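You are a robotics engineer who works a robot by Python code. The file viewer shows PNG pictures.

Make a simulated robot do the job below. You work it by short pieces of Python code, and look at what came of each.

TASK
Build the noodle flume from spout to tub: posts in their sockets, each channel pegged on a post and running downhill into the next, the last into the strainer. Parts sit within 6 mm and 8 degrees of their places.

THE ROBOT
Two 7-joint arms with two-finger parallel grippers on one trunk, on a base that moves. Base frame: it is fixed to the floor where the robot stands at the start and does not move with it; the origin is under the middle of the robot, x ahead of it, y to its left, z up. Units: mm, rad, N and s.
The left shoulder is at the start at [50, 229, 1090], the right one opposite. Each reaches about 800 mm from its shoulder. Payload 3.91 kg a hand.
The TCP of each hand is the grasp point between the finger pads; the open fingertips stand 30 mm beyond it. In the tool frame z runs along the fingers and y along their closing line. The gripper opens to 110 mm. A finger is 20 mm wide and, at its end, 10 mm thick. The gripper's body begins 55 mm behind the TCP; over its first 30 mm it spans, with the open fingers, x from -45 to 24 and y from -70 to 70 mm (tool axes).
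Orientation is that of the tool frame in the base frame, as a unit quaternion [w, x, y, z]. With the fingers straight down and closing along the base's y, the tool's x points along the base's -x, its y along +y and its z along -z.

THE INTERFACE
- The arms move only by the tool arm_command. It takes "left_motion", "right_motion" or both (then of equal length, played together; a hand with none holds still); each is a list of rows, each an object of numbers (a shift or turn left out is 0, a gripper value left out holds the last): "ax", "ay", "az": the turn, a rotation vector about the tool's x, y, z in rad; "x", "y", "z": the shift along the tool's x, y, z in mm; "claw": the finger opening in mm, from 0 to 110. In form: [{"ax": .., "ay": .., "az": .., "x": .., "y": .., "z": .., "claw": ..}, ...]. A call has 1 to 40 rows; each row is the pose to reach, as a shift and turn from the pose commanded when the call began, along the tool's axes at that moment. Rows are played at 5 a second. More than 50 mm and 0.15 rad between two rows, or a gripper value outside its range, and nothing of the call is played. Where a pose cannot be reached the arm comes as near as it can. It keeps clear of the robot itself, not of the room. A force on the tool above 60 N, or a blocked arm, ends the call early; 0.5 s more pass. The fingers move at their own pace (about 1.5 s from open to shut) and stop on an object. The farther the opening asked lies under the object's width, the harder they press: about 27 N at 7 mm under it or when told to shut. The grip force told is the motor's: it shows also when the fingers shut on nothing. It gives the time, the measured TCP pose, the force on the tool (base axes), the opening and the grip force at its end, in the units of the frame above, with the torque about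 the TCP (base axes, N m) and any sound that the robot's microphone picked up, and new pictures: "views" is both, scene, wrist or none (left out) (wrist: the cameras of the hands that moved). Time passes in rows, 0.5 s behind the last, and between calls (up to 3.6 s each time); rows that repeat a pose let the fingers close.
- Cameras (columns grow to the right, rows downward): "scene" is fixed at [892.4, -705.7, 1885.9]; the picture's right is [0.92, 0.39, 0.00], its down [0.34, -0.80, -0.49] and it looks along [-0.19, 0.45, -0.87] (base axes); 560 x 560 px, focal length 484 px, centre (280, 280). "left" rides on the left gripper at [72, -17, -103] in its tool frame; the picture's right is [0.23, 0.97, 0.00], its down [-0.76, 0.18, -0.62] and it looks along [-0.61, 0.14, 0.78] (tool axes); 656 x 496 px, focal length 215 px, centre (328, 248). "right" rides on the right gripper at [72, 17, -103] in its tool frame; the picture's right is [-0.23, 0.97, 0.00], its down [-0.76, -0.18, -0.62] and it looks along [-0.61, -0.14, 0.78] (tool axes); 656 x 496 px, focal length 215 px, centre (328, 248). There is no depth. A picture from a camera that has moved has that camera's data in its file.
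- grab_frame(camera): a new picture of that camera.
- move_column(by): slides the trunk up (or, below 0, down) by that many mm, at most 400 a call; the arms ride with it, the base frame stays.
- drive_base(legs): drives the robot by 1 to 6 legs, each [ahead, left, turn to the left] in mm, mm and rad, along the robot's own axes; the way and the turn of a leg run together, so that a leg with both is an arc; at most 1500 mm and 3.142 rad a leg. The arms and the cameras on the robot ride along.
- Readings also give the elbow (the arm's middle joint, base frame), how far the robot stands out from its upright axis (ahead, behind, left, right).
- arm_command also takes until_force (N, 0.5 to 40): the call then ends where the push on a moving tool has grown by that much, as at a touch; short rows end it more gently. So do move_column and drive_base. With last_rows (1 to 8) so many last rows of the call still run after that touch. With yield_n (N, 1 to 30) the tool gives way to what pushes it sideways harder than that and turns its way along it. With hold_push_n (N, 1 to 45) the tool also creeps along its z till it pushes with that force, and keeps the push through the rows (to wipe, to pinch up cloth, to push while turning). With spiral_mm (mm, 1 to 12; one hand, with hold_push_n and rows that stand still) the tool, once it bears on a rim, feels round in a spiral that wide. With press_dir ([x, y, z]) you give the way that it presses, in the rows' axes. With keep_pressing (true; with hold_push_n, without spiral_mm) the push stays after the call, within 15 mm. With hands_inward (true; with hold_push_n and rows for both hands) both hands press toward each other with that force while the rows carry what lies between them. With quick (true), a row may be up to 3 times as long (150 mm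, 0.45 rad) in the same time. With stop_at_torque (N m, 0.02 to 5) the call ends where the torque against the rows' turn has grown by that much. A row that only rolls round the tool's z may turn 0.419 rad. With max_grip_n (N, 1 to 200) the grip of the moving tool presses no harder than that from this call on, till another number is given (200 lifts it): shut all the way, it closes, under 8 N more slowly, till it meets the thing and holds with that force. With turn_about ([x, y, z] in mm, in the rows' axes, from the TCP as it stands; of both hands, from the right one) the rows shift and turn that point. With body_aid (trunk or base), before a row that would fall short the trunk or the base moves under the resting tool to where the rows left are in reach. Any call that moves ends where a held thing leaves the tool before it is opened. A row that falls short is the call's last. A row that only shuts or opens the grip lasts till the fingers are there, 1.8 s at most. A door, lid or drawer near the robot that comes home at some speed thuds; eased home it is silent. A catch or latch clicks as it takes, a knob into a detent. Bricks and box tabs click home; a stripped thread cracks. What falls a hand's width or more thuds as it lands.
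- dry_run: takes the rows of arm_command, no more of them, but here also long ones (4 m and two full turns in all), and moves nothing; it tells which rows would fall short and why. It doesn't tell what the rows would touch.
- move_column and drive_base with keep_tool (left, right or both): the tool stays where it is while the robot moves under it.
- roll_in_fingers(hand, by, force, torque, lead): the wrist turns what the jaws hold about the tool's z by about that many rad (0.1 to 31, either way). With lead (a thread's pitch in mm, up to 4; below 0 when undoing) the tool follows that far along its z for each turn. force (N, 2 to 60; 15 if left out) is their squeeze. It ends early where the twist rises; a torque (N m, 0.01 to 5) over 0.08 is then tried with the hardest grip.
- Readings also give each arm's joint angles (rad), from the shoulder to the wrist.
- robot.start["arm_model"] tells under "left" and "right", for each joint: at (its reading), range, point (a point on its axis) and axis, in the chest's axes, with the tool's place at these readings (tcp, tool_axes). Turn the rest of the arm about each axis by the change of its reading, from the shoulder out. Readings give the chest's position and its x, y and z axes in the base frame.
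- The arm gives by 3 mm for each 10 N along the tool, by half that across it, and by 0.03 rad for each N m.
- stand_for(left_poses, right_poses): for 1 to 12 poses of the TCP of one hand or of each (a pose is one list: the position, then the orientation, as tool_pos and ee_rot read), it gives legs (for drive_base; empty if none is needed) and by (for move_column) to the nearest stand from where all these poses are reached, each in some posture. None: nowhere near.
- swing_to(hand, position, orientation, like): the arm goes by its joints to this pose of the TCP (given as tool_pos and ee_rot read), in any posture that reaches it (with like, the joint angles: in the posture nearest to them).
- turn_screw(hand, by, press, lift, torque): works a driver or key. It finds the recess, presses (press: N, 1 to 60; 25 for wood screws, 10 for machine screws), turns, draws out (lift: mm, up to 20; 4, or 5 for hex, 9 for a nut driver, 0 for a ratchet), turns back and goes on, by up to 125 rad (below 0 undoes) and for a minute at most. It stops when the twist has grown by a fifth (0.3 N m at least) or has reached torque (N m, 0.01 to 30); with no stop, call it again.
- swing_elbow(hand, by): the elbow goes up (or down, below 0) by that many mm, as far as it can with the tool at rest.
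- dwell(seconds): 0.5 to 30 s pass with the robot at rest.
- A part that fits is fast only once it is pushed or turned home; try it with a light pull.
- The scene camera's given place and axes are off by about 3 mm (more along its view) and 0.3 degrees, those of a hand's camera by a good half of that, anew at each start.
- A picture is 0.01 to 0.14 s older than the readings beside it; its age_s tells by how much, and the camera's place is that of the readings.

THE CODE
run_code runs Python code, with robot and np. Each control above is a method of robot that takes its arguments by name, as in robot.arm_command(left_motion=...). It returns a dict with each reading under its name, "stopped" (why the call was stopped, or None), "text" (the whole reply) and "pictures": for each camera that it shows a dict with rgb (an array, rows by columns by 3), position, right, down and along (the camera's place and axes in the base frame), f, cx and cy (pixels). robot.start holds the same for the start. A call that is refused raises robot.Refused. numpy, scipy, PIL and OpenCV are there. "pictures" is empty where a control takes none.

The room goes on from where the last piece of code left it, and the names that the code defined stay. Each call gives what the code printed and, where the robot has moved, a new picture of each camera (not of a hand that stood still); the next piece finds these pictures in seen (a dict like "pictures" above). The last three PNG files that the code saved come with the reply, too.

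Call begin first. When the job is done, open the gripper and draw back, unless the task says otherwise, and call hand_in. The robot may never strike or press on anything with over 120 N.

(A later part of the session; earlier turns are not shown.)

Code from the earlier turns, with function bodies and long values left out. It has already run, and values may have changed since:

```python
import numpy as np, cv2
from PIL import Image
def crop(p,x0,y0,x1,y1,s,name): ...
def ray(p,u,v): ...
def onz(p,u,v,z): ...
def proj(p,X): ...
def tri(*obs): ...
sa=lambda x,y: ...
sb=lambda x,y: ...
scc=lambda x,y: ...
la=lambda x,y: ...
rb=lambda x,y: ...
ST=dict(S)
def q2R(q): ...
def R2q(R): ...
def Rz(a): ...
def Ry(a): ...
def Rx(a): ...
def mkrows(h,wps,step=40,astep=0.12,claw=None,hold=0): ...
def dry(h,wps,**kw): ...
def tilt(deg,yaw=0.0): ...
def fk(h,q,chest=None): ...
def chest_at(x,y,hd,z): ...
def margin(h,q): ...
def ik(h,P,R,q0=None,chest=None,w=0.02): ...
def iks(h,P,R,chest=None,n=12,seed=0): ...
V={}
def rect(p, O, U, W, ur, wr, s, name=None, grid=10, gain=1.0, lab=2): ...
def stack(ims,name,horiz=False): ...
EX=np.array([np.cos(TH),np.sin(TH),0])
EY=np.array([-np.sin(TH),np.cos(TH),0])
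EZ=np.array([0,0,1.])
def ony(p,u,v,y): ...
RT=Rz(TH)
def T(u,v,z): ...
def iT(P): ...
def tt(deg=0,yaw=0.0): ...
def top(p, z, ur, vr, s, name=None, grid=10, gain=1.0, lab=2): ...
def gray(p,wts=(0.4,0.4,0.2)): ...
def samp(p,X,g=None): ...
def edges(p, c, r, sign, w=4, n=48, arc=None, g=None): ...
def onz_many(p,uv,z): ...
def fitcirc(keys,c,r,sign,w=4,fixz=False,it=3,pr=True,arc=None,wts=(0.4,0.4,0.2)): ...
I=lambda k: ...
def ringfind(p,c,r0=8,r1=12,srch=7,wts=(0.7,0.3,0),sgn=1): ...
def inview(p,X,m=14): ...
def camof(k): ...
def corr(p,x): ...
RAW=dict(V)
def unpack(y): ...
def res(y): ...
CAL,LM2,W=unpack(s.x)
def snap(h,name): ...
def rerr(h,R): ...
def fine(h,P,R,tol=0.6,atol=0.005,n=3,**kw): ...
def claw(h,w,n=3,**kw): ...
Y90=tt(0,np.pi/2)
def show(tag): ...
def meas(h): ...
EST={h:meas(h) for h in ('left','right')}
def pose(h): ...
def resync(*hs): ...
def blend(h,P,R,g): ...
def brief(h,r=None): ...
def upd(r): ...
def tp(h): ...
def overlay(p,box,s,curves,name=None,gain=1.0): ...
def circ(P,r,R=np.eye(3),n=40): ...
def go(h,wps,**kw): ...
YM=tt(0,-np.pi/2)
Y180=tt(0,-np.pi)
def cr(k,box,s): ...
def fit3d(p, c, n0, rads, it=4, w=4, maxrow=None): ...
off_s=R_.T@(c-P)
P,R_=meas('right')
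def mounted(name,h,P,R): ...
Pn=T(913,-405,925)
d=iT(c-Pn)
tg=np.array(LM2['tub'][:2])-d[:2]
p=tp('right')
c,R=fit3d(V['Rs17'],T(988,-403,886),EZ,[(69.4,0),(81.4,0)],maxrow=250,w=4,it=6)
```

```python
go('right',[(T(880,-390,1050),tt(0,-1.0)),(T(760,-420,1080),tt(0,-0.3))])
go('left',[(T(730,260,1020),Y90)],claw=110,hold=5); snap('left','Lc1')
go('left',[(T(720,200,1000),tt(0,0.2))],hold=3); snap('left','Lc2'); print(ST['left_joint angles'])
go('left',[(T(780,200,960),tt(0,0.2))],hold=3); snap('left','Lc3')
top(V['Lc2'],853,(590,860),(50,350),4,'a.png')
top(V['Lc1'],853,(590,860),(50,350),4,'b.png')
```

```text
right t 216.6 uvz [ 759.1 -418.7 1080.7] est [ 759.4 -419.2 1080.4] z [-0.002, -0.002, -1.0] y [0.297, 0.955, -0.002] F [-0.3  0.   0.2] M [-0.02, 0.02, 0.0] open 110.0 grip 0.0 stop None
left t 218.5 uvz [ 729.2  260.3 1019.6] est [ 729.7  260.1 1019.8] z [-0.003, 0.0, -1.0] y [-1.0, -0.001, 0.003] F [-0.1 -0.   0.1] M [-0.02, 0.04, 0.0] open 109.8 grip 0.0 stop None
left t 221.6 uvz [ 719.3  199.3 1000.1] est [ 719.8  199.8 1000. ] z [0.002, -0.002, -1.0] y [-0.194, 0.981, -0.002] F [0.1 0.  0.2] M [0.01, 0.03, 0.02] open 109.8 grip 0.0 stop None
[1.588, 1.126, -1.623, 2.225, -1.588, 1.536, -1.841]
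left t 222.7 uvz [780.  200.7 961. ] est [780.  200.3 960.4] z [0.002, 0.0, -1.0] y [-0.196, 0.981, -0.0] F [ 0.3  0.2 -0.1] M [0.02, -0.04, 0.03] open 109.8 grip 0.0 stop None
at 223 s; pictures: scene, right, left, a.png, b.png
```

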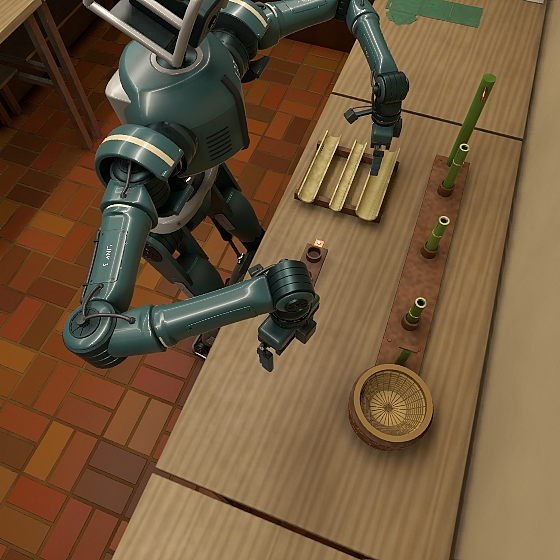

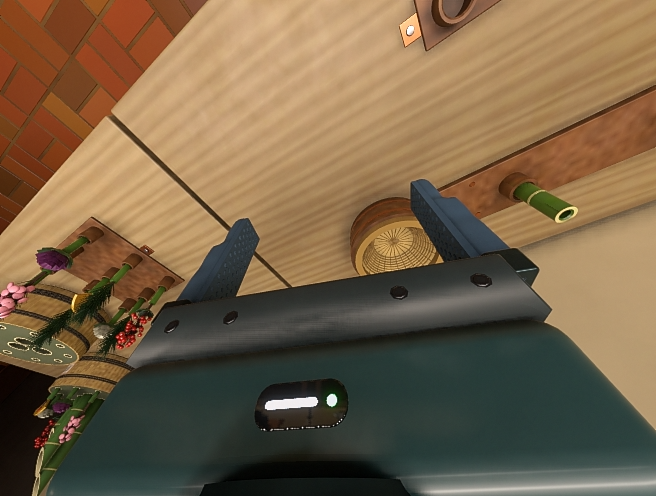

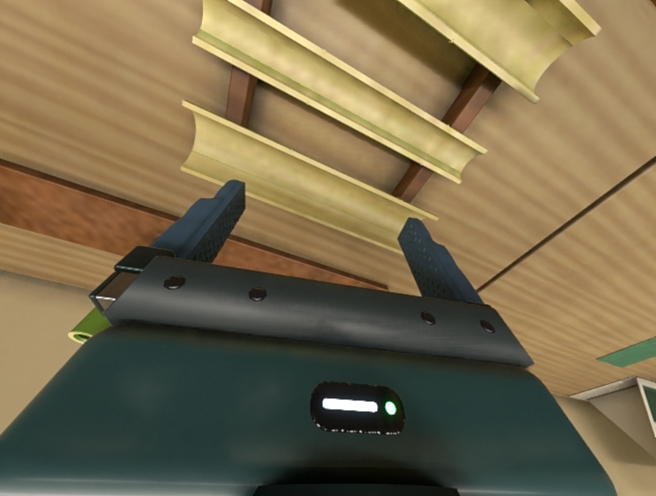

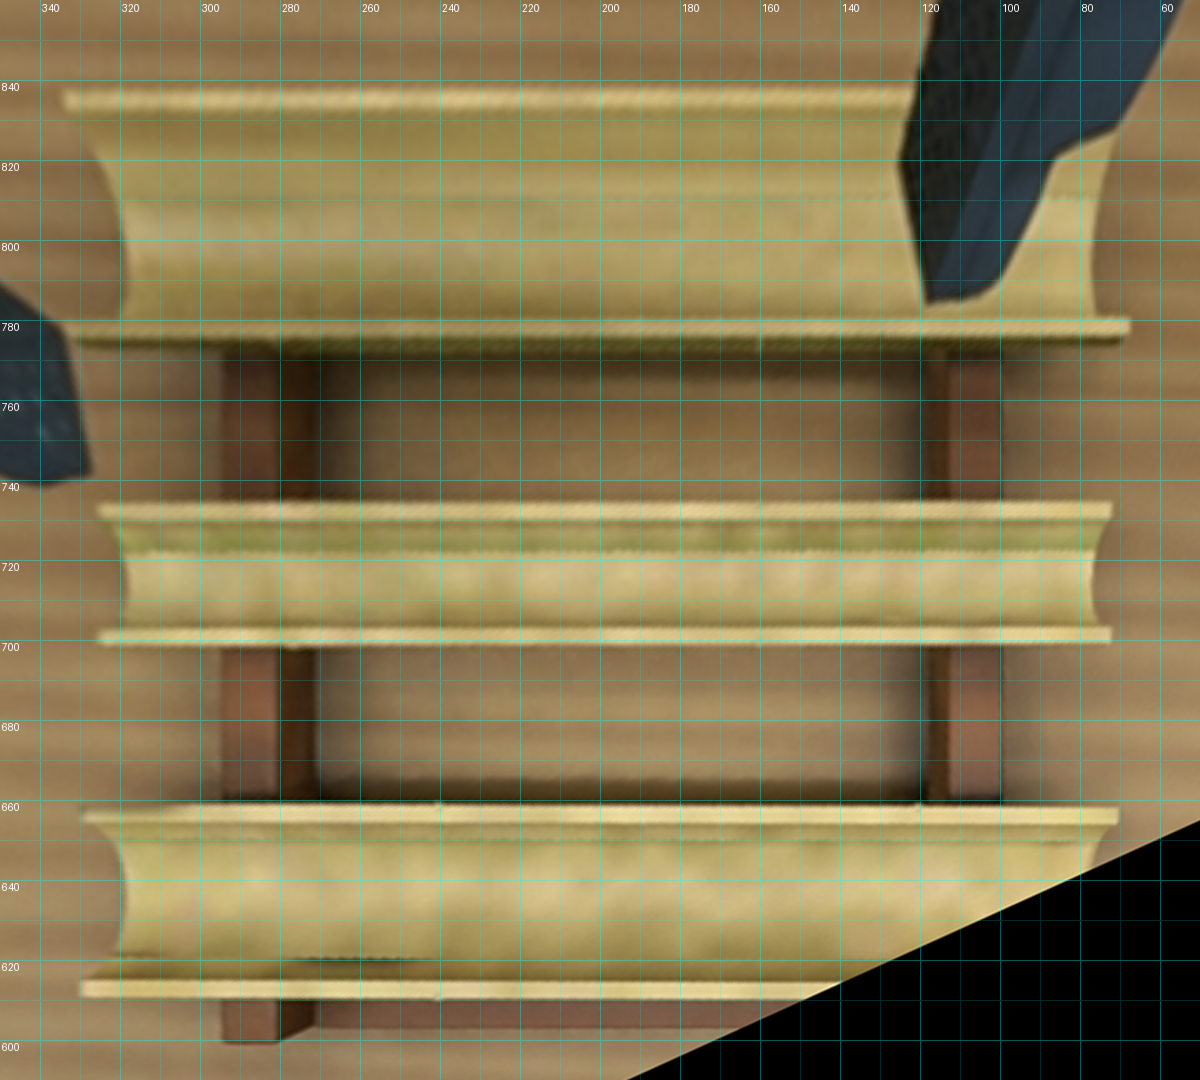

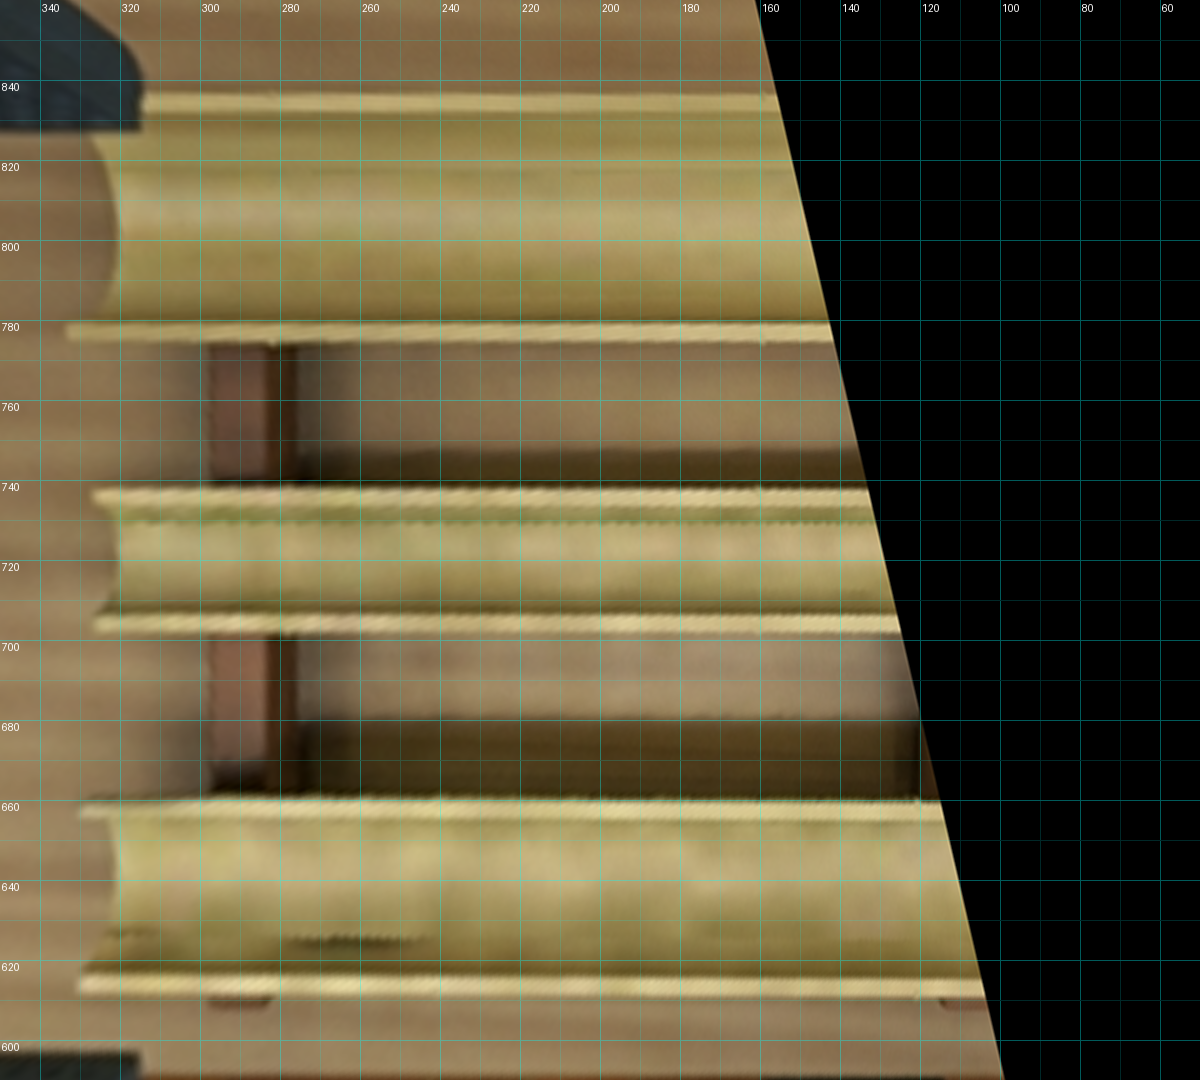

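```python
ims=[]
for z,u0 in ((859,804.5),(846.5,719.5),(852.7,635)):
    row=[]
    for k,vr in (('Lc2',(315,345)),('Lc1',(315,345)),('Lc3',(315,345)),('Lc2',(55,85)),('Lc3',(55,85)),('L6',(55,85))):
        row.append(top(V[k],z,(u0-36,u0+36),vr,5.5,grid=5))
    stack(row,'t.png',True); ims.append(Image.open('t.png').copy())
stack(ims,'a.png')
go('left',[(T(780,300,1030),tt(0,0.9))])
go('right',[(T(740,-180,1100),tt(0,0))])
r=upd(robot.drive_base(legs=[[0,-260,0]])); print(r['text']); resync()
import os; os.remove('t.png')
```

```text
left t 224.6 uvz [ 780.8  301.  1028. ] est [ 780.4  300.4 1029.1] z [-0.003, -0.003, -1.0] y [-0.783, 0.622, 0.0] F [-0.4  0.3  0.3] M [-0.01, 0.01, 0.02] open 109.8 grip 0.0 stop None
right t 226.6 uvz [ 741.3 -182.2 1098.8] est [ 740.8 -181.4 1099.3] z [-0.004, 0.008, -1.0] y [0.005, 1.0, 0.008] F [-0.1  0.7  0.1] M [0.03, 0.01, -0.01] open 110.0 grip 0.1 stop None
time: 229.3
left_tool_pos: [777.5, 70.5, 1028.7]
left_ee_rot: [-0.002, -0.452, 0.892, -0.001]
left_ft_force: [-0.3, 0.4, 0.8]
left_moment: [0.03, 0.07, 0.01]
left_opening: 109.8
left_gripper_force: 0.1
left_joint angles: [1.597, 1.236, -1.562, 1.913, -1.548, 1.6, -1.562]
left_elbow: [526.6, 233.7, 1210.9]
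right_tool_pos: [757.6, -412.6, 1098.3]
right_ee_rot: [-0.003, -0.017, 1.0, 0.005]
right_ft_force: [0.6, -0.2, 0.3]
right_moment: [0.0, 0.01, 0.0]
right_opening: 110.0
right_gripper_force: 0.3
right_joint angles: [1.616, 0.731, -1.342, 2.051, -1.412, 1.778, -1.799]
right_elbow: [684.4, -697.9, 1222.8]
trunk travel left (down, up): [-426.0, 77.0]
robot x, y, heading: [372.0, -291.3, 0.04]
stands out: [478.0, 295.0, 576.0, 487.0]
chest position: [374.3, -287.1, 1206.8]
chest axes: [[0.9993, 0.0368, 0.0], [-0.0368, 0.9993, 0.0009], [0.0, -0.0009, 1.0]]
at 229 s; pictures: scene, right, left, a.png
```

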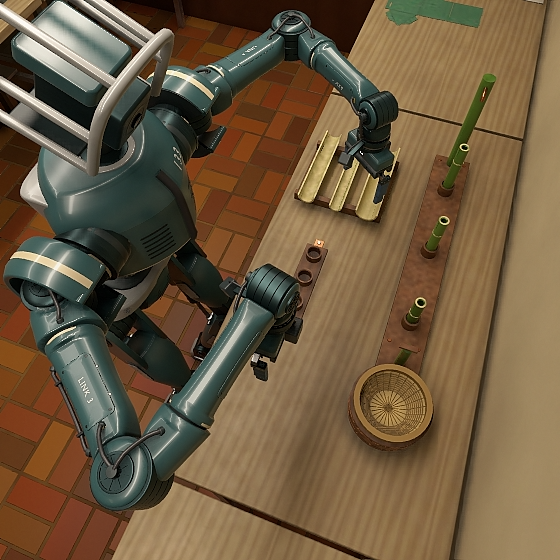

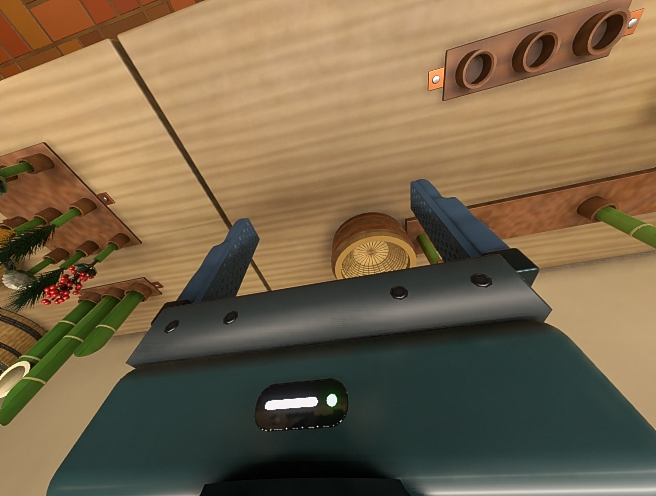

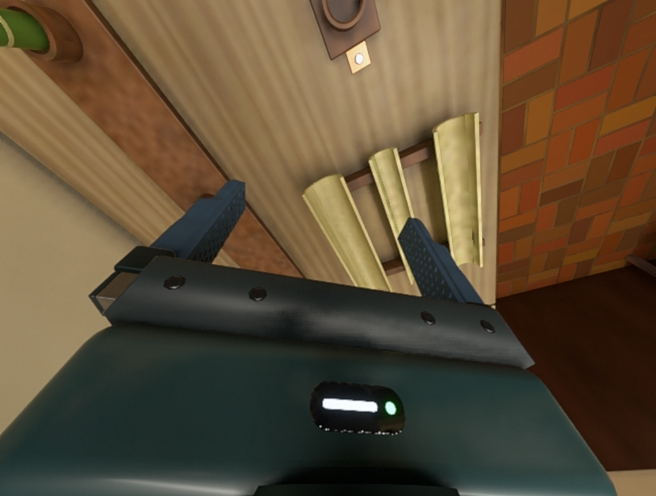

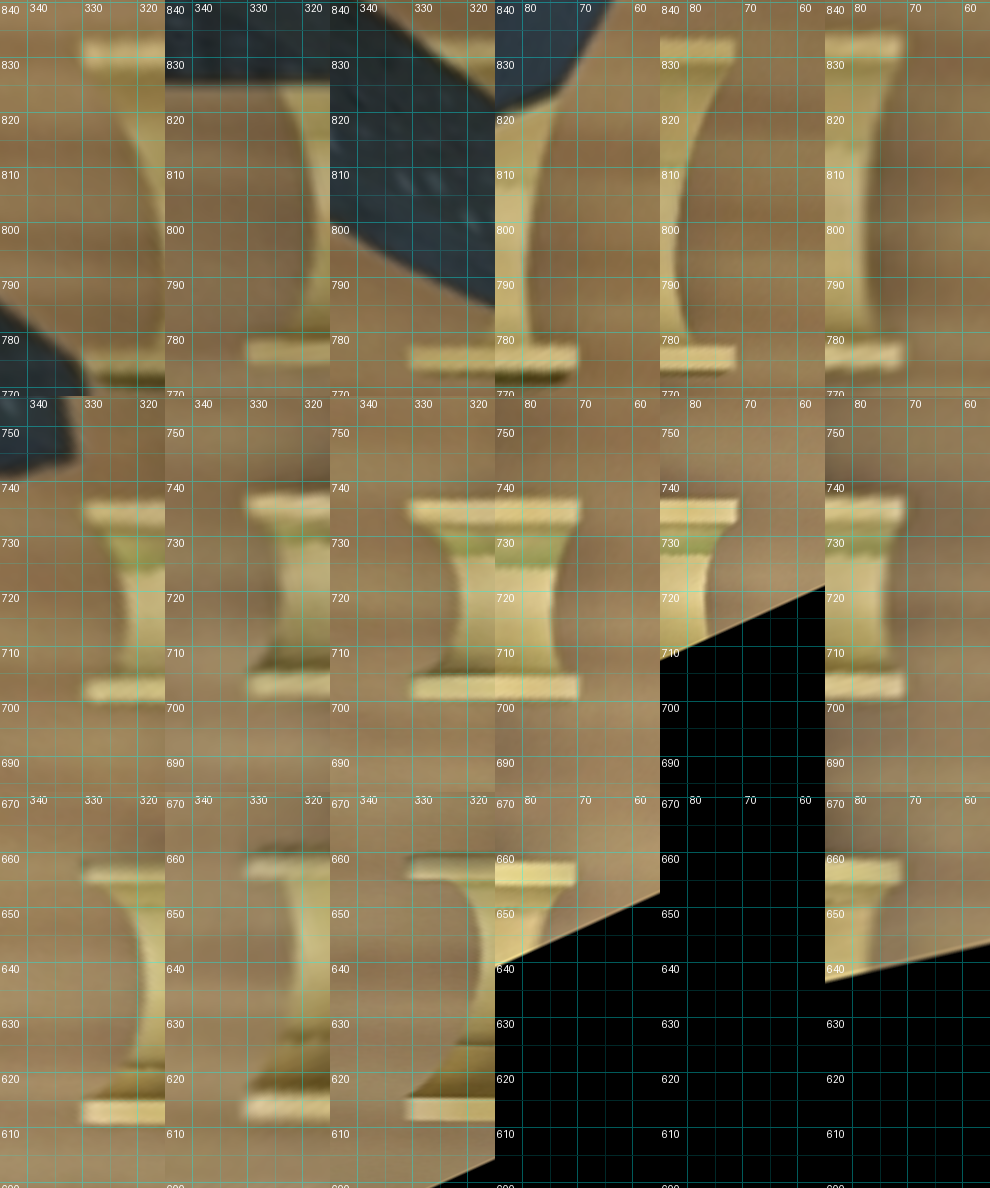

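```python
def pit(R,deg): return RT@Rx(np.radians(deg))@RT.T@R
CH={'w':dict(u=803.7,z=859,w=60),'n':dict(u=719.0,z=847,w=36),'m':dict(u=635.0,z=853,w=48)}
ch=CH['w']; GV=252
r=dry('left',[(T(ch['u'],GV,940),Y90),(T(ch['u'],GV,867),Y90),(T(ch['u'],GV,1000),Y90),(T(830,-180,1030),pit(Y90,6)),(T(988,-185,1010),pit(Y90,6)),(T(988,-185,968),pit(Y90,6))],step=60)
assert 'every row' in r['text']
go('left',[(T(ch['u'],GV,1000),Y90)],claw=80)
go('left',[(T(ch['u'],GV,915),Y90)],step=20); snap('left','Lw0')
go('left',[(T(ch['u'],GV,867),Y90)],step=10,until_force=3); snap('left','Lw1')
stack([top(V[k],859,(755,855),(150,350),3,grid=10) for k in ('Lw0','Lw1')],'a.png')
```

```text
every row is in reach
left t 231.0 uvz [803.3 252.8 999. ] est [803.5 252.4 999.4] z [-0.001, 0.001, -1.0] y [-1.0, 0.002, 0.001] F [ 0.2  0.8 -0. ] M [-0.01, 0.02, 0.01] open 80.1 grip 0.1 stop None
left t 232.4 uvz [803.7 252.1 914.3] est [803.7 252.  914.7] z [-0.001, 0.001, -1.0] y [-1.0, 0.002, 0.001] F [-0.1 -0.1 -0.3] M [0.0, 0.0, -0.02] open 80.1 grip 0.1 stop None
left t 234.9 uvz [803.  252.5 868.8] est [803.5 252.2 867.6] z [0.0, 0.003, -1.0] y [-1.0, 0.002, -0.0] F [-0.2  0.2 -0. ] M [-0.02, -0.03, -0.05] open 80.1 grip 0.1 stop None
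at 235 s; pictures: scene, left, a.png
```

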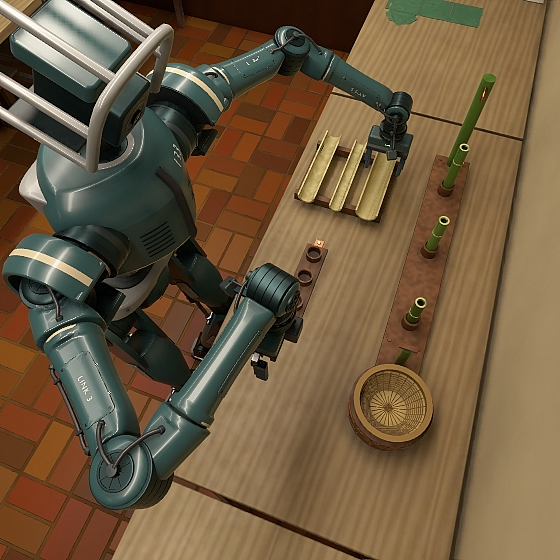

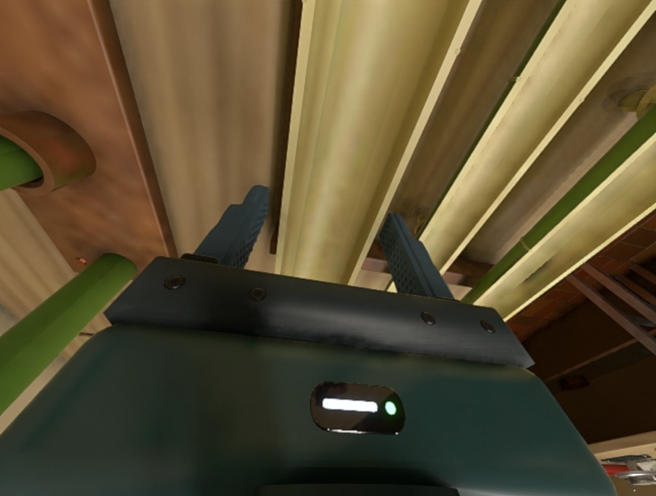

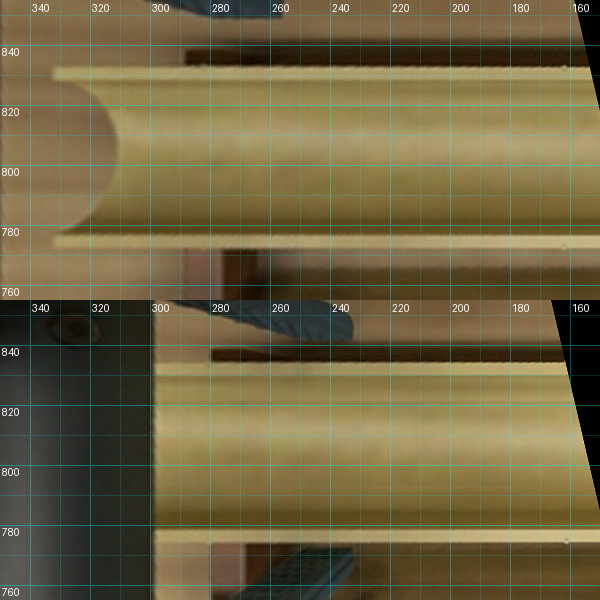

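```python
claw('left',66,2); claw('left',40,6,max_grip_n=10); snap('left','Lw2')
stack([top(V[k],859,(755,855),(150,350),3,grid=10) for k in ('Lw1','Lw2')],'a.png')
```

```text
left t 235.7 uvz [803.2 252.5 868.9] est [803.5 252.2 867.6] z [0.0, 0.003, -1.0] y [-1.0, 0.002, -0.0] F [ 0.3  0.1 -0. ] M [-0.01, -0.02, 0.0] open 65.9 grip 0.2 stop None
left t 237.8 uvz [803.1 252.5 868.9] est [803.5 252.2 867.6] z [0.0, 0.003, -1.0] y [-1.0, 0.002, -0.0] F [-0.   0.1  0.2] M [-0.0, -0.03, 0.02] open 62.4 grip 8.4 stop None
at 238 s; pictures: scene, left, a.png
```

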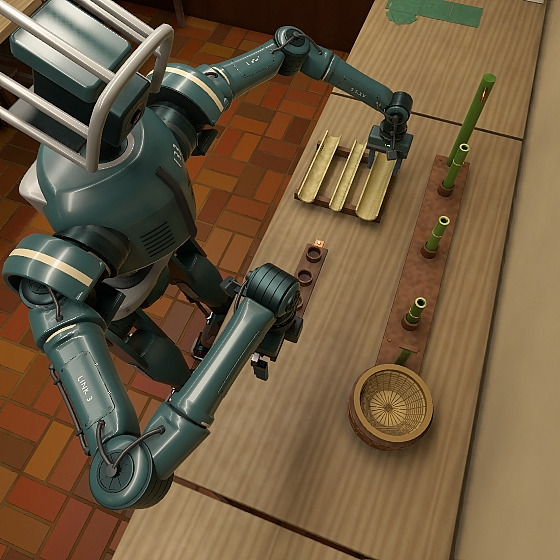

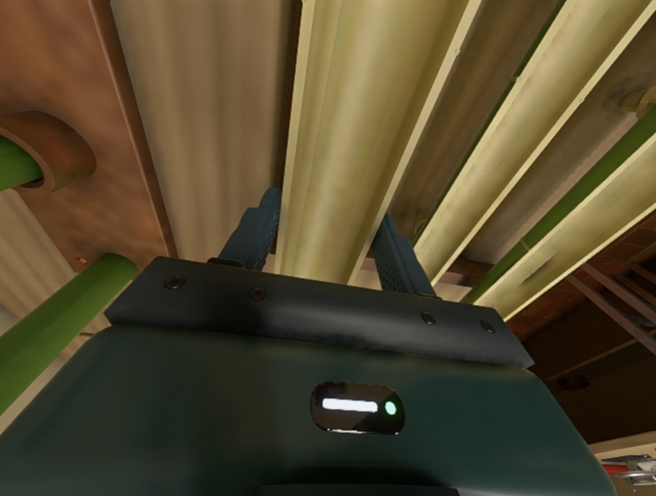

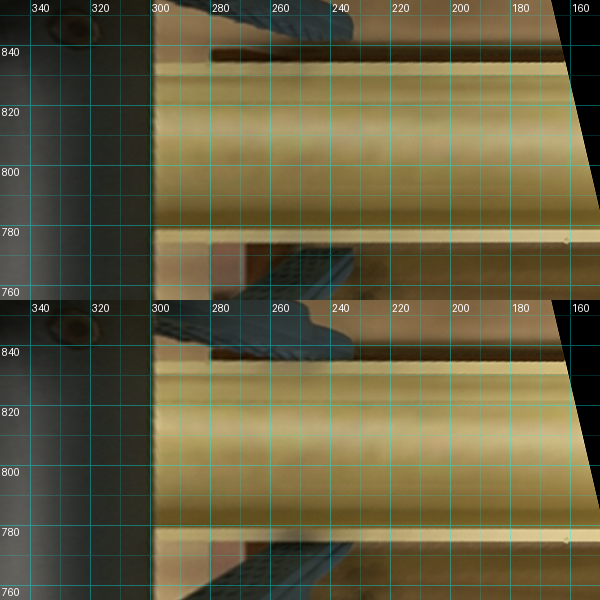

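```python
claw('left',40,3,max_grip_n=15)
p=tp('left')
go('left',[(T(p[0],p[1],900),Y90)],step=4,until_force=6); snap('left','Lw3')
if not ST['stopped']:
    go('left',[(T(p[0],p[1],930),Y90)],step=8); snap('left','Lw4')
    stack([I('Lw2'),I('Lw4')],'a.png',True)
```

```text
left t 238.6 uvz [803.1 252.5 868.9] est [803.5 252.2 867.6] z [0.0, 0.003, -1.0] y [-1.0, 0.002, -0.0] F [-0.5 -0.1 -0.1] M [-0.01, 0.0, -0.01] open 62.4 grip 12.9 stop None
left t 241.0 uvz [804.  252.1 899.5] est [803.6 252.2 899.9] z [0.004, -0.004, -1.0] y [-1.0, -0.009, -0.004] F [-0.   0.1 -0.8] M [0.04, -0.0, -0.03] open 62.4 grip 13.3 stop None
left t 242.3 uvz [805.8 252.2 929.4] est [804.2 252.2 929.8] z [0.004, -0.004, -1.0] y [-1.0, -0.001, -0.004] F [ 0.4 -0.3 -0.7] M [0.08, 0.04, 0.02] open 62.4 grip 12.6 stop None
at 242 s; pictures: scene, left, a.png
```

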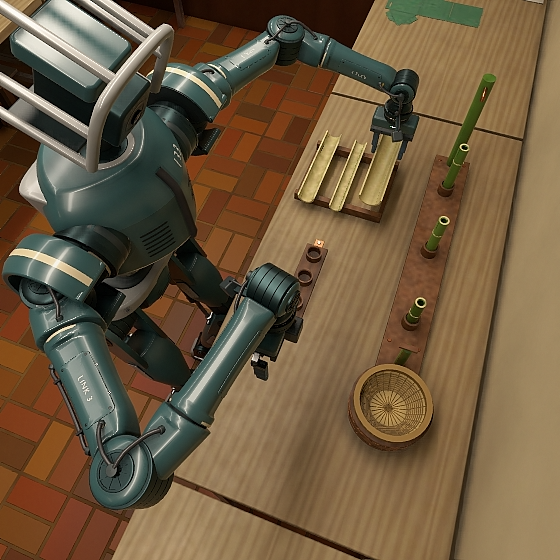

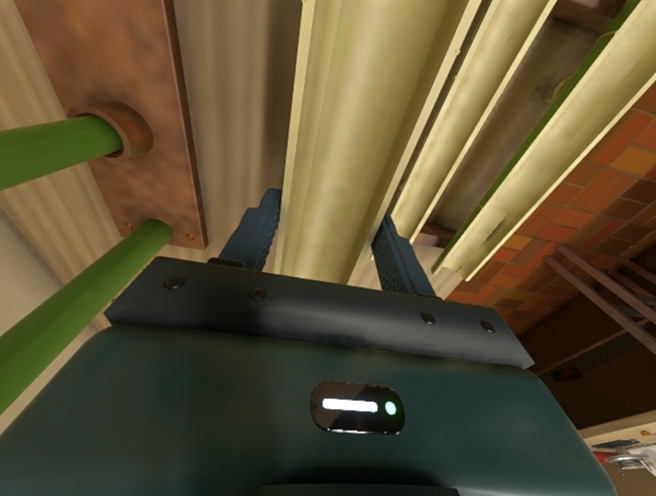

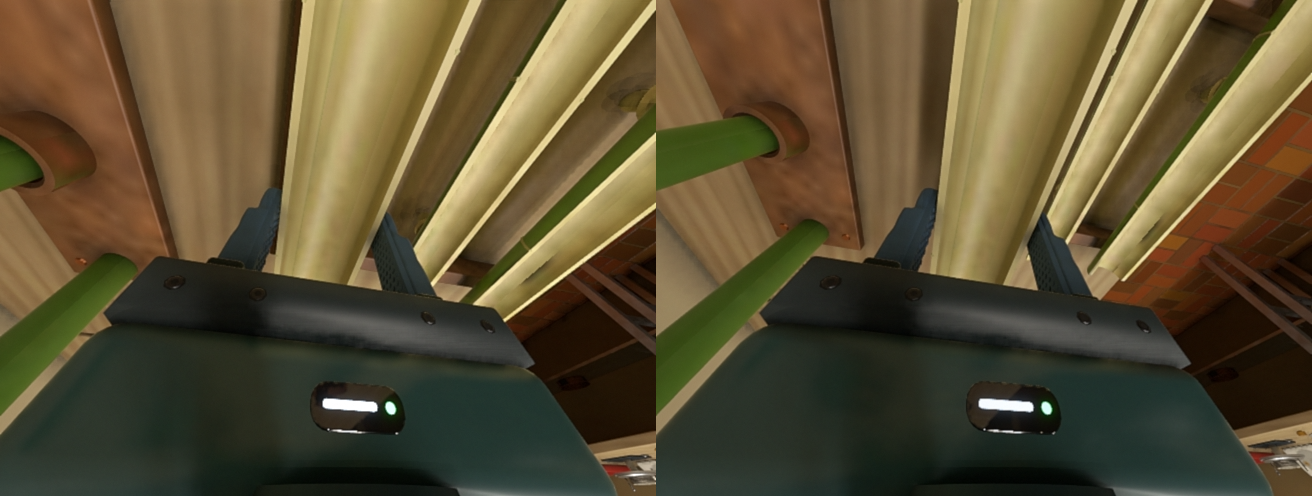

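```python
P6=pit(Y90,6)
go('left',[(T(804,252,1040),Y90),(T(870,0,1040),Y90),(T(988,-185,1035),P6)],step=20)
go('left',[(T(988,-186,1005),P6)],step=10,until_force=3)
w=[(T(790,-380,1050),tt(30,0.3)),(T(860,-265,968),tt(65,0.35))]
r=dry('right',w)
```

```text
left t 249.2 uvz [ 987.2 -184.8 1033.6] est [ 987.5 -184.9 1034. ] z [-0.002, 0.103, -0.995] y [-1.0, -0.001, 0.002] F [ 0.5 -0.3 -0.4] M [0.04, 0.01, -0.04] open 62.4 grip 13.0 stop None
left t 250.9 uvz [ 988.5 -186.4 1005.3] est [ 988.1 -186.1 1005.1] z [-0.002, 0.103, -0.995] y [-1.0, -0.001, 0.002] F [ 0.5 -0.4 -0.4] M [0.01, 0.01, -0.02] open 62.4 grip 12.6 stop None
every row is in reach
at 251 s; pictures: scene, left
```

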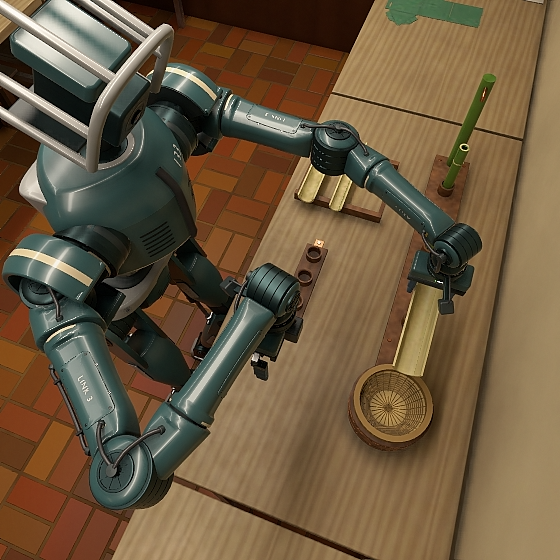

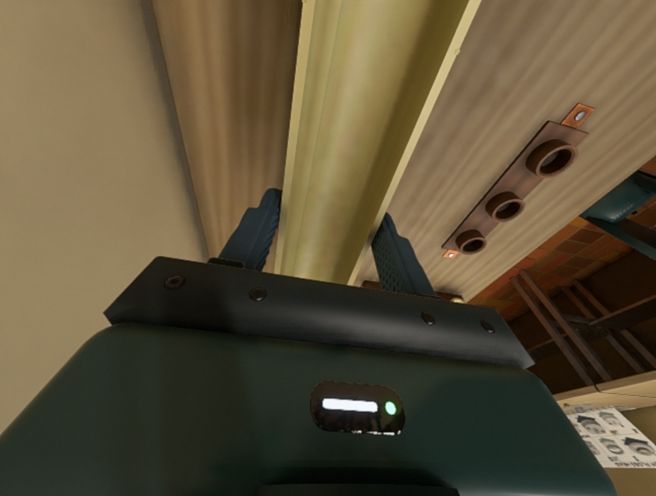

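```python
go('right',w,hold=3); snap('right','Rv1'); print(ST['right_joint angles'],iT(ST['right_elbow']))
def side(k,vr,zr,s,name=None,grid=10,u=988,gain=1.3): return rect(V[k],T(u,0,0),EY,EZ,(vr[1],vr[0]),zr,s,name,grid,gain)
side('Rv1',(-400,-80),(870,1030),3.8,'a.png')
side('Rv1',(-215,-145),(905,980),12,'b.png',5)
```

```text
right t 254.6 uvz [ 859.5 -263.4  970.5] est [ 859.7 -264.   969.6] z [0.854, 0.3, -0.426] y [-0.335, 0.942, -0.008] F [-0.1 -0.2 -0.1] M [-0.01, 0.0, 0.0] open 110.0 grip 0.1 stop None
[1.974, -0.182, -2.559, 1.892, -2.862, 1.089, -0.545] [ 696.6 -462.9 1313.7]
at 255 s; pictures: scene, right, a.png, b.png
```

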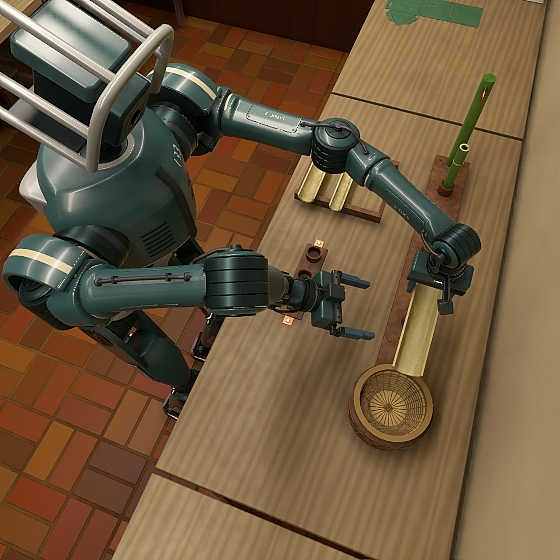

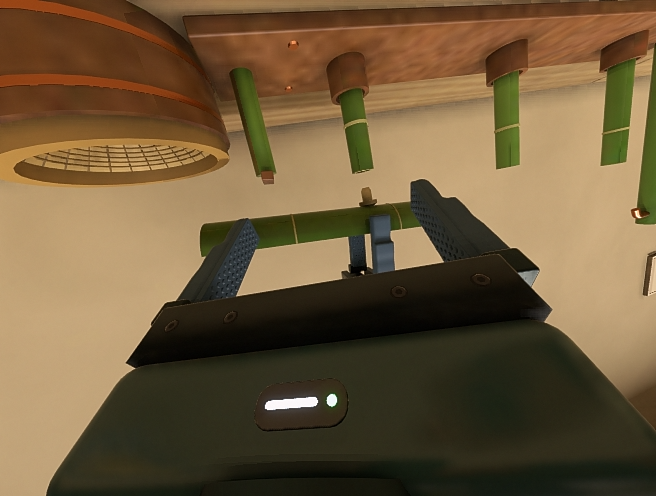

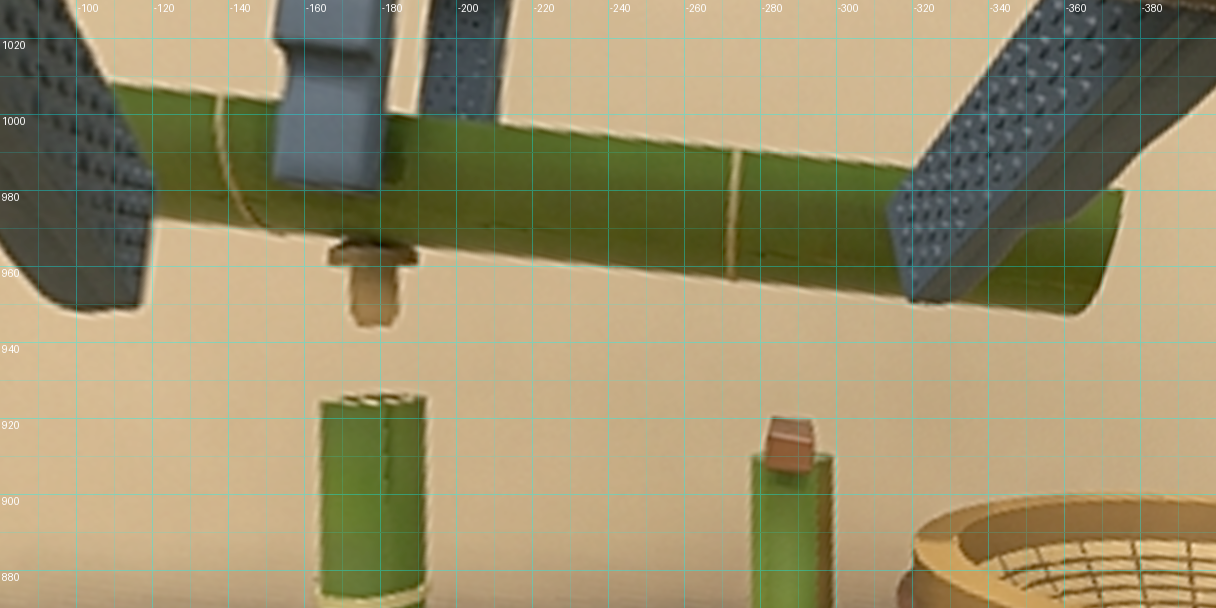

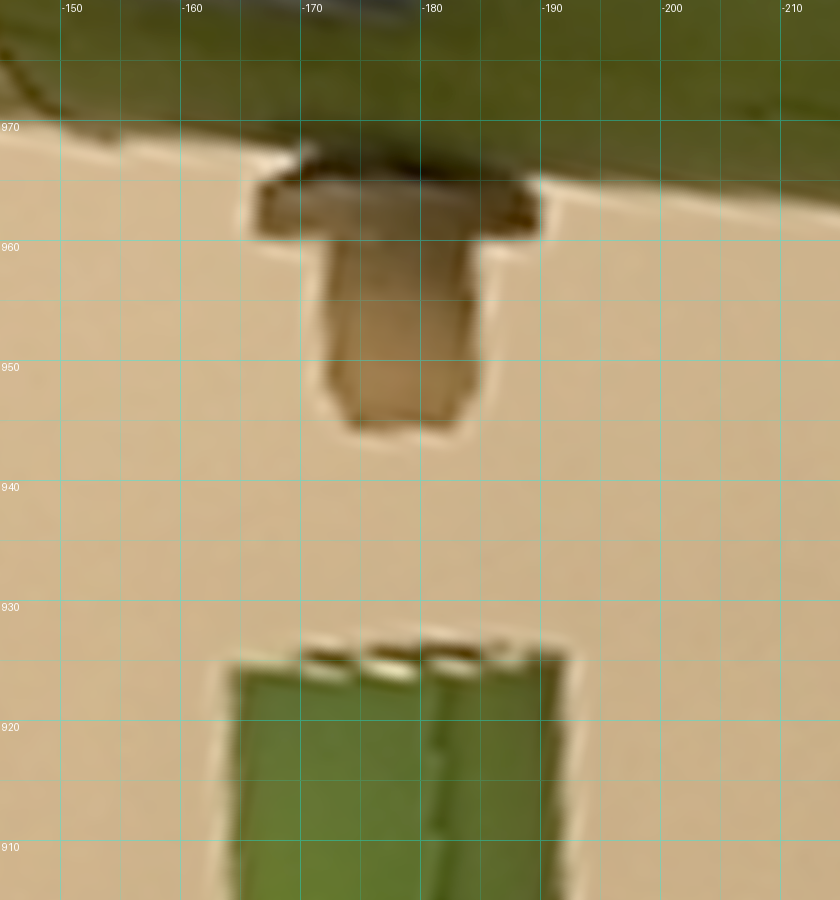

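```python
p=tp('left')
go('left',[(T(988,p[1]+0.1,p[2]-40),P6)],step=2,until_force=4)
snap('right','Rv2')
side('Rv2',(-400,-80),(870,1030),3.8,'a.png')
side('Rv2',(-215,-145),(900,960),12,'b.png',5)
```

```text
left t 259.4 uvz [ 987.2 -186.7  970.4] est [ 987.2 -186.7  970.4] z [0.003, 0.106, -0.994] y [-1.0, -0.003, -0.004] F [-0.8 -0.4  0.4] M [0.04, 0.02, -0.01] open 62.4 grip 13.1 stop stopped in row 22 (left hand): the force on the tool changed by as much as was asked; the commanded pose now lies on the row's line, as far along as the tool got
at 259 s; pictures: scene, left, a.png, b.png
```

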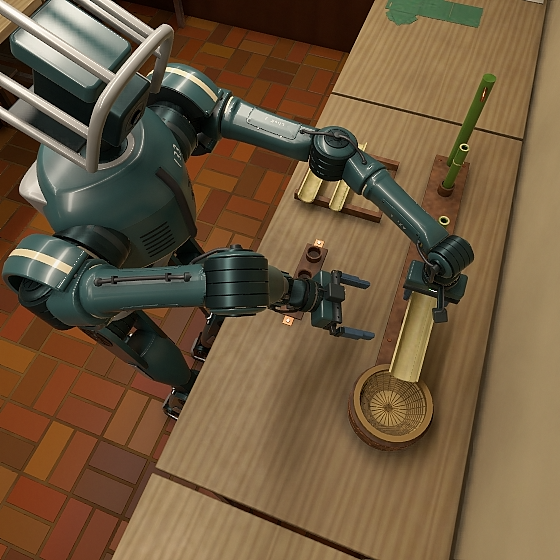

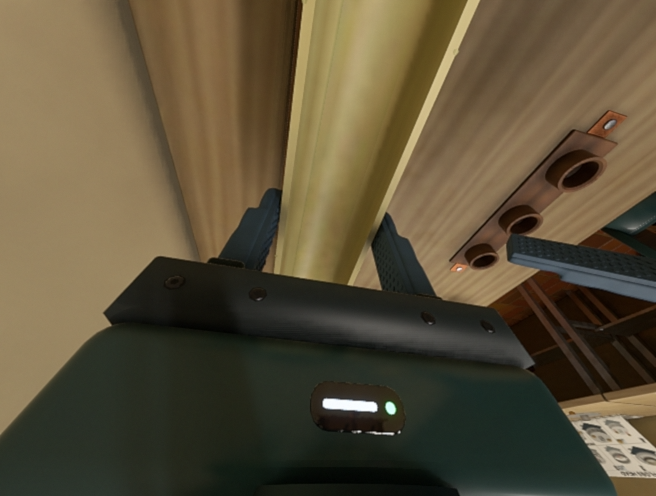

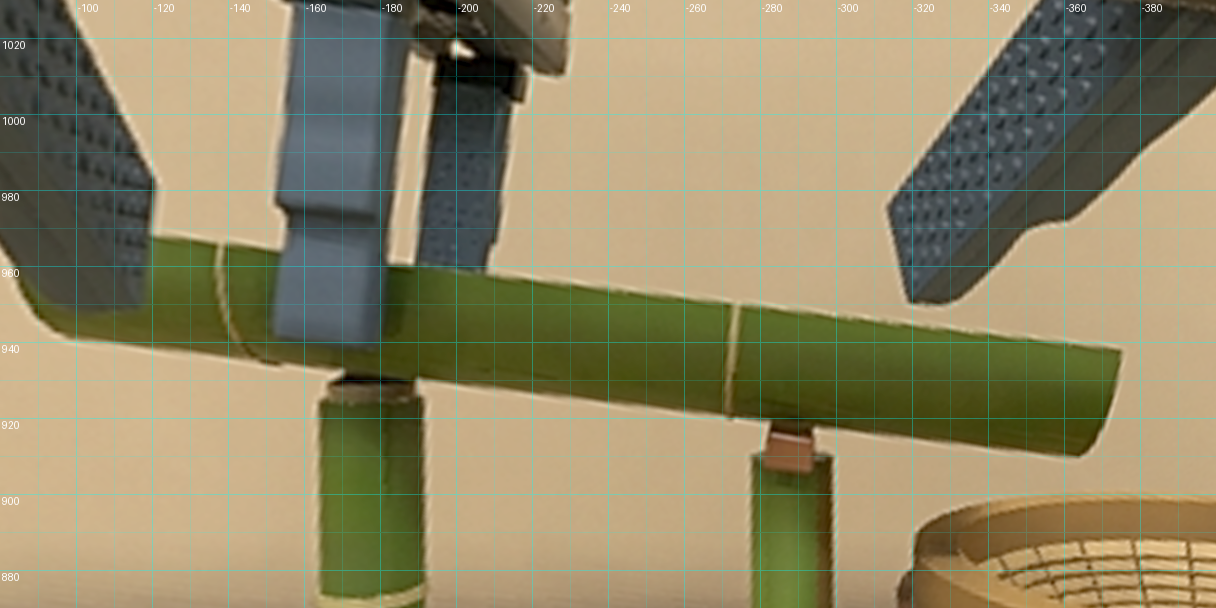

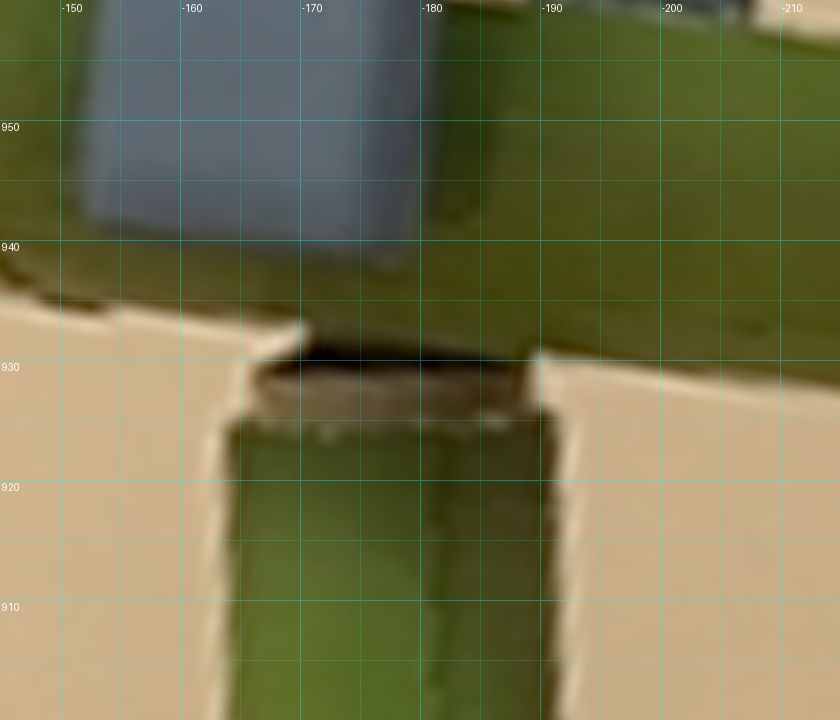

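```python
claw('left',70,3); claw('left',90,2); snap('right','Rv3')
p=tp('left')
go('left',[(T(p[0],p[1]-6,p[2]+60),P6)],step=8)
go('left',[(T(975,-200,1075),Y90)],step=15); snap('left','Lw5'); snap('right','Rv4')
side('Rv4',(-400,-80),(870,1000),3.8,'a.png')
rect(V['Lw5'],T(0,-178.6,926+37.5)+0*EX,RT@Rx(np.radians(6))@np.array([0,1,0]),EX,(90,-200),(940,1040),4,'b.png')
```

```text
left t 260.4 uvz [ 987.1 -186.7  970.4] est [ 987.2 -186.7  970.4] z [0.003, 0.106, -0.994] y [-1.0, -0.003, -0.004] F [0.2 0.  0. ] M [-0.0, -0.01, 0.01] open 70.2 grip 0.0 stop None
left t 261.4 uvz [ 988.7 -186.7  969.7] est [ 987.2 -186.7  970.4] z [0.005, 0.11, -0.994] y [-1.0, -0.003, -0.005] F [-0.1  0.1  0.2] M [0.02, 0.01, -0.02] open 90.2 grip 0.1 stop None
left t 263.5 uvz [ 989.  -191.6 1030. ] est [ 987.8 -192.3 1030.3] z [0.005, 0.11, -0.994] y [-1.0, -0.003, -0.005] F [ 0.3 -0.1  0. ] M [0.0, 0.01, 0.02] open 90.2 grip 0.0 stop None
left t 264.8 uvz [ 976.4 -199.2 1075.3] est [ 975.4 -199.7 1075.1] z [0.0, 0.006, -1.0] y [-1.0, 0.008, -0.0] F [-0.3 -0.6  0.1] M [-0.04, 0.0, 0.0] open 90.2 grip 0.1 stop None
at 265 s; pictures: scene, left, a.png, b.png
```

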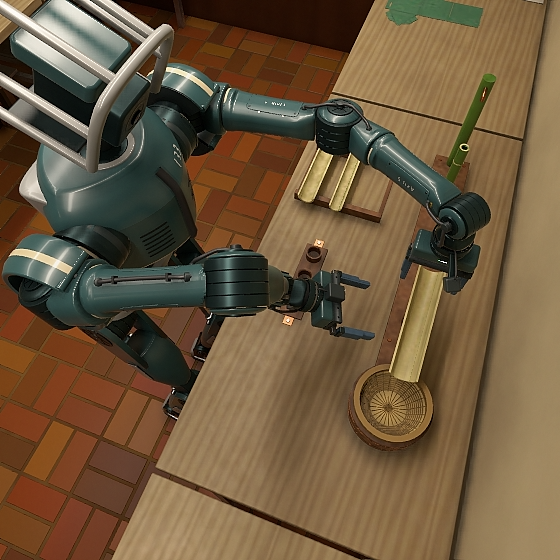

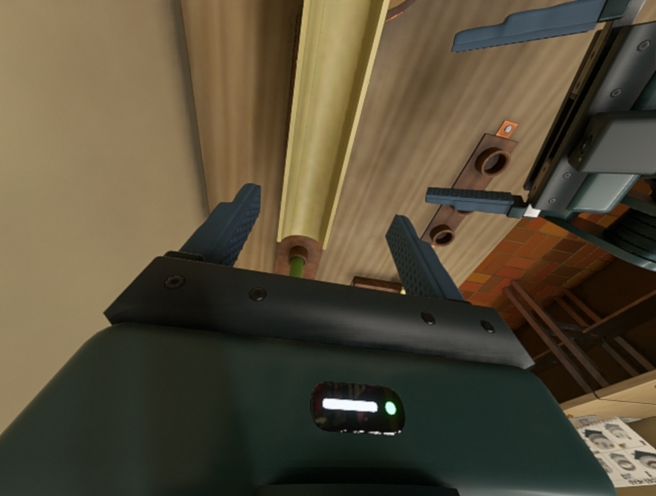

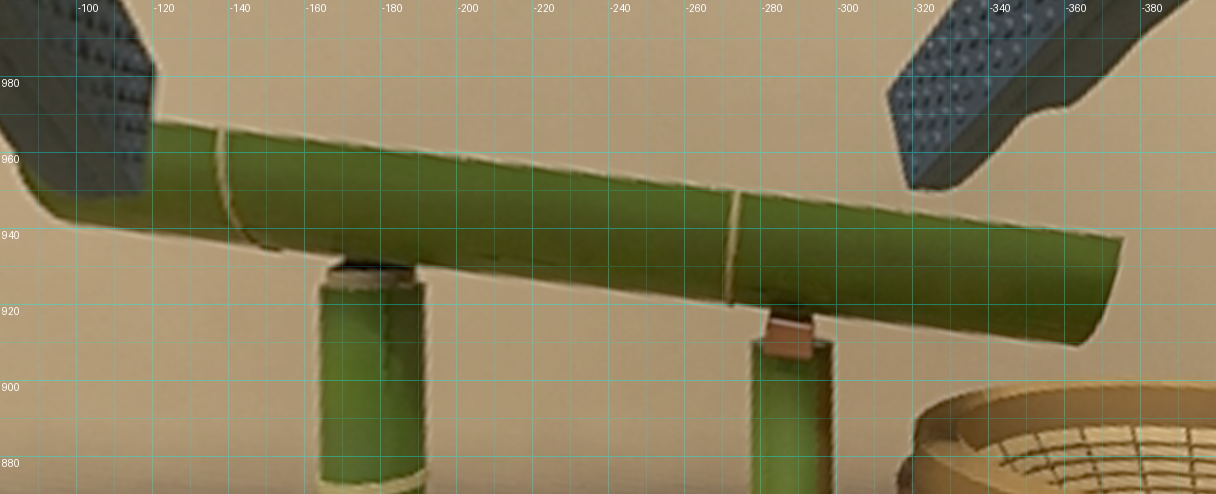

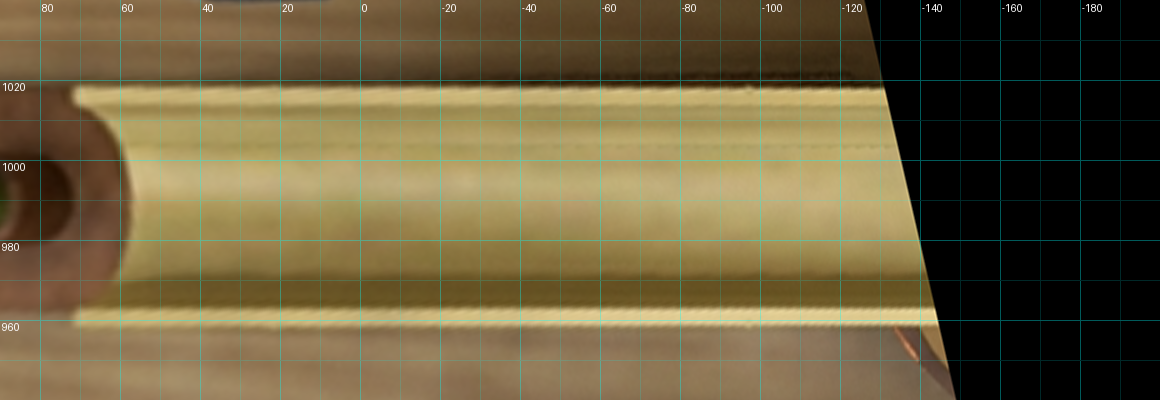

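```python
go('right',[(T(800,-380,1050),tt(30,0.3)),(T(740,-450,1090),tt(10,0.1))])
go('left',[(T(850,-130,1090),Y90),(T(720,-50,1060),Y90)])
r=upd(robot.drive_base(legs=[[0,230,0]])); resync(); brief('left'); brief('right'); print(ST['robot x, y, heading'])
ch=CH['m']; GV=148.6; Y270=tt(0,1.5*np.pi); Q6=pit(Y270,6)
r=dry('left',[(T(ch['u'],GV,960),Y90),(T(ch['u'],GV,861),Y90),(T(ch['u'],GV,960),Y90),(T(790,130,1040),Y90),(T(790,130,1040),tt(0,np.pi)),(T(790,130,1040),Y270),(T(988,32,1050),Q6),(T(988,32,992),Q6)],step=80,astep=0.3)
```

```text
right t 267.4 uvz [ 739.8 -449.4 1091.2] est [ 739.9 -449.6 1090.8] z [0.171, 0.013, -0.985] y [-0.101, 0.995, -0.004] F [-0.5 -0.5  0.2] M [-0.0, -0.03, 0.0] open 110.0 grip 0.0 stop None
left t 269.6 uvz [ 719.3  -52.4 1058.6] est [ 719.5  -51.7 1059. ] z [-0.001, -0.001, -1.0] y [-1.0, -0.001, 0.001] F [-0.8  0.4 -0.2] M [0.0, 0.03, -0.01] open 90.2 grip 0.1 stop None
left t 272.4 uvz [ 719.6  179.1 1058.8] est [ 719.6  179.1 1058.8] z [-0.003, 0.003, -1.0] y [-1.0, -0.003, 0.003] F [-0.3  0.9  0. ] M [0.01, -0.01, 0.02] open 90.2 grip 0.0 stop None
right t 272.4 uvz [ 740.4 -217.6 1090.7] est [ 740.4 -217.6 1090.7] z [0.173, 0.013, -0.985] y [-0.101, 0.995, -0.004] F [ 0.1 -0.1  0.7] M [0.04, -0.04, 0.01] open 110.0 grip 0.0 stop None
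[367.5, -55.3, 0.036]
every row is in reach
at 272 s; pictures: scene, right, left
```

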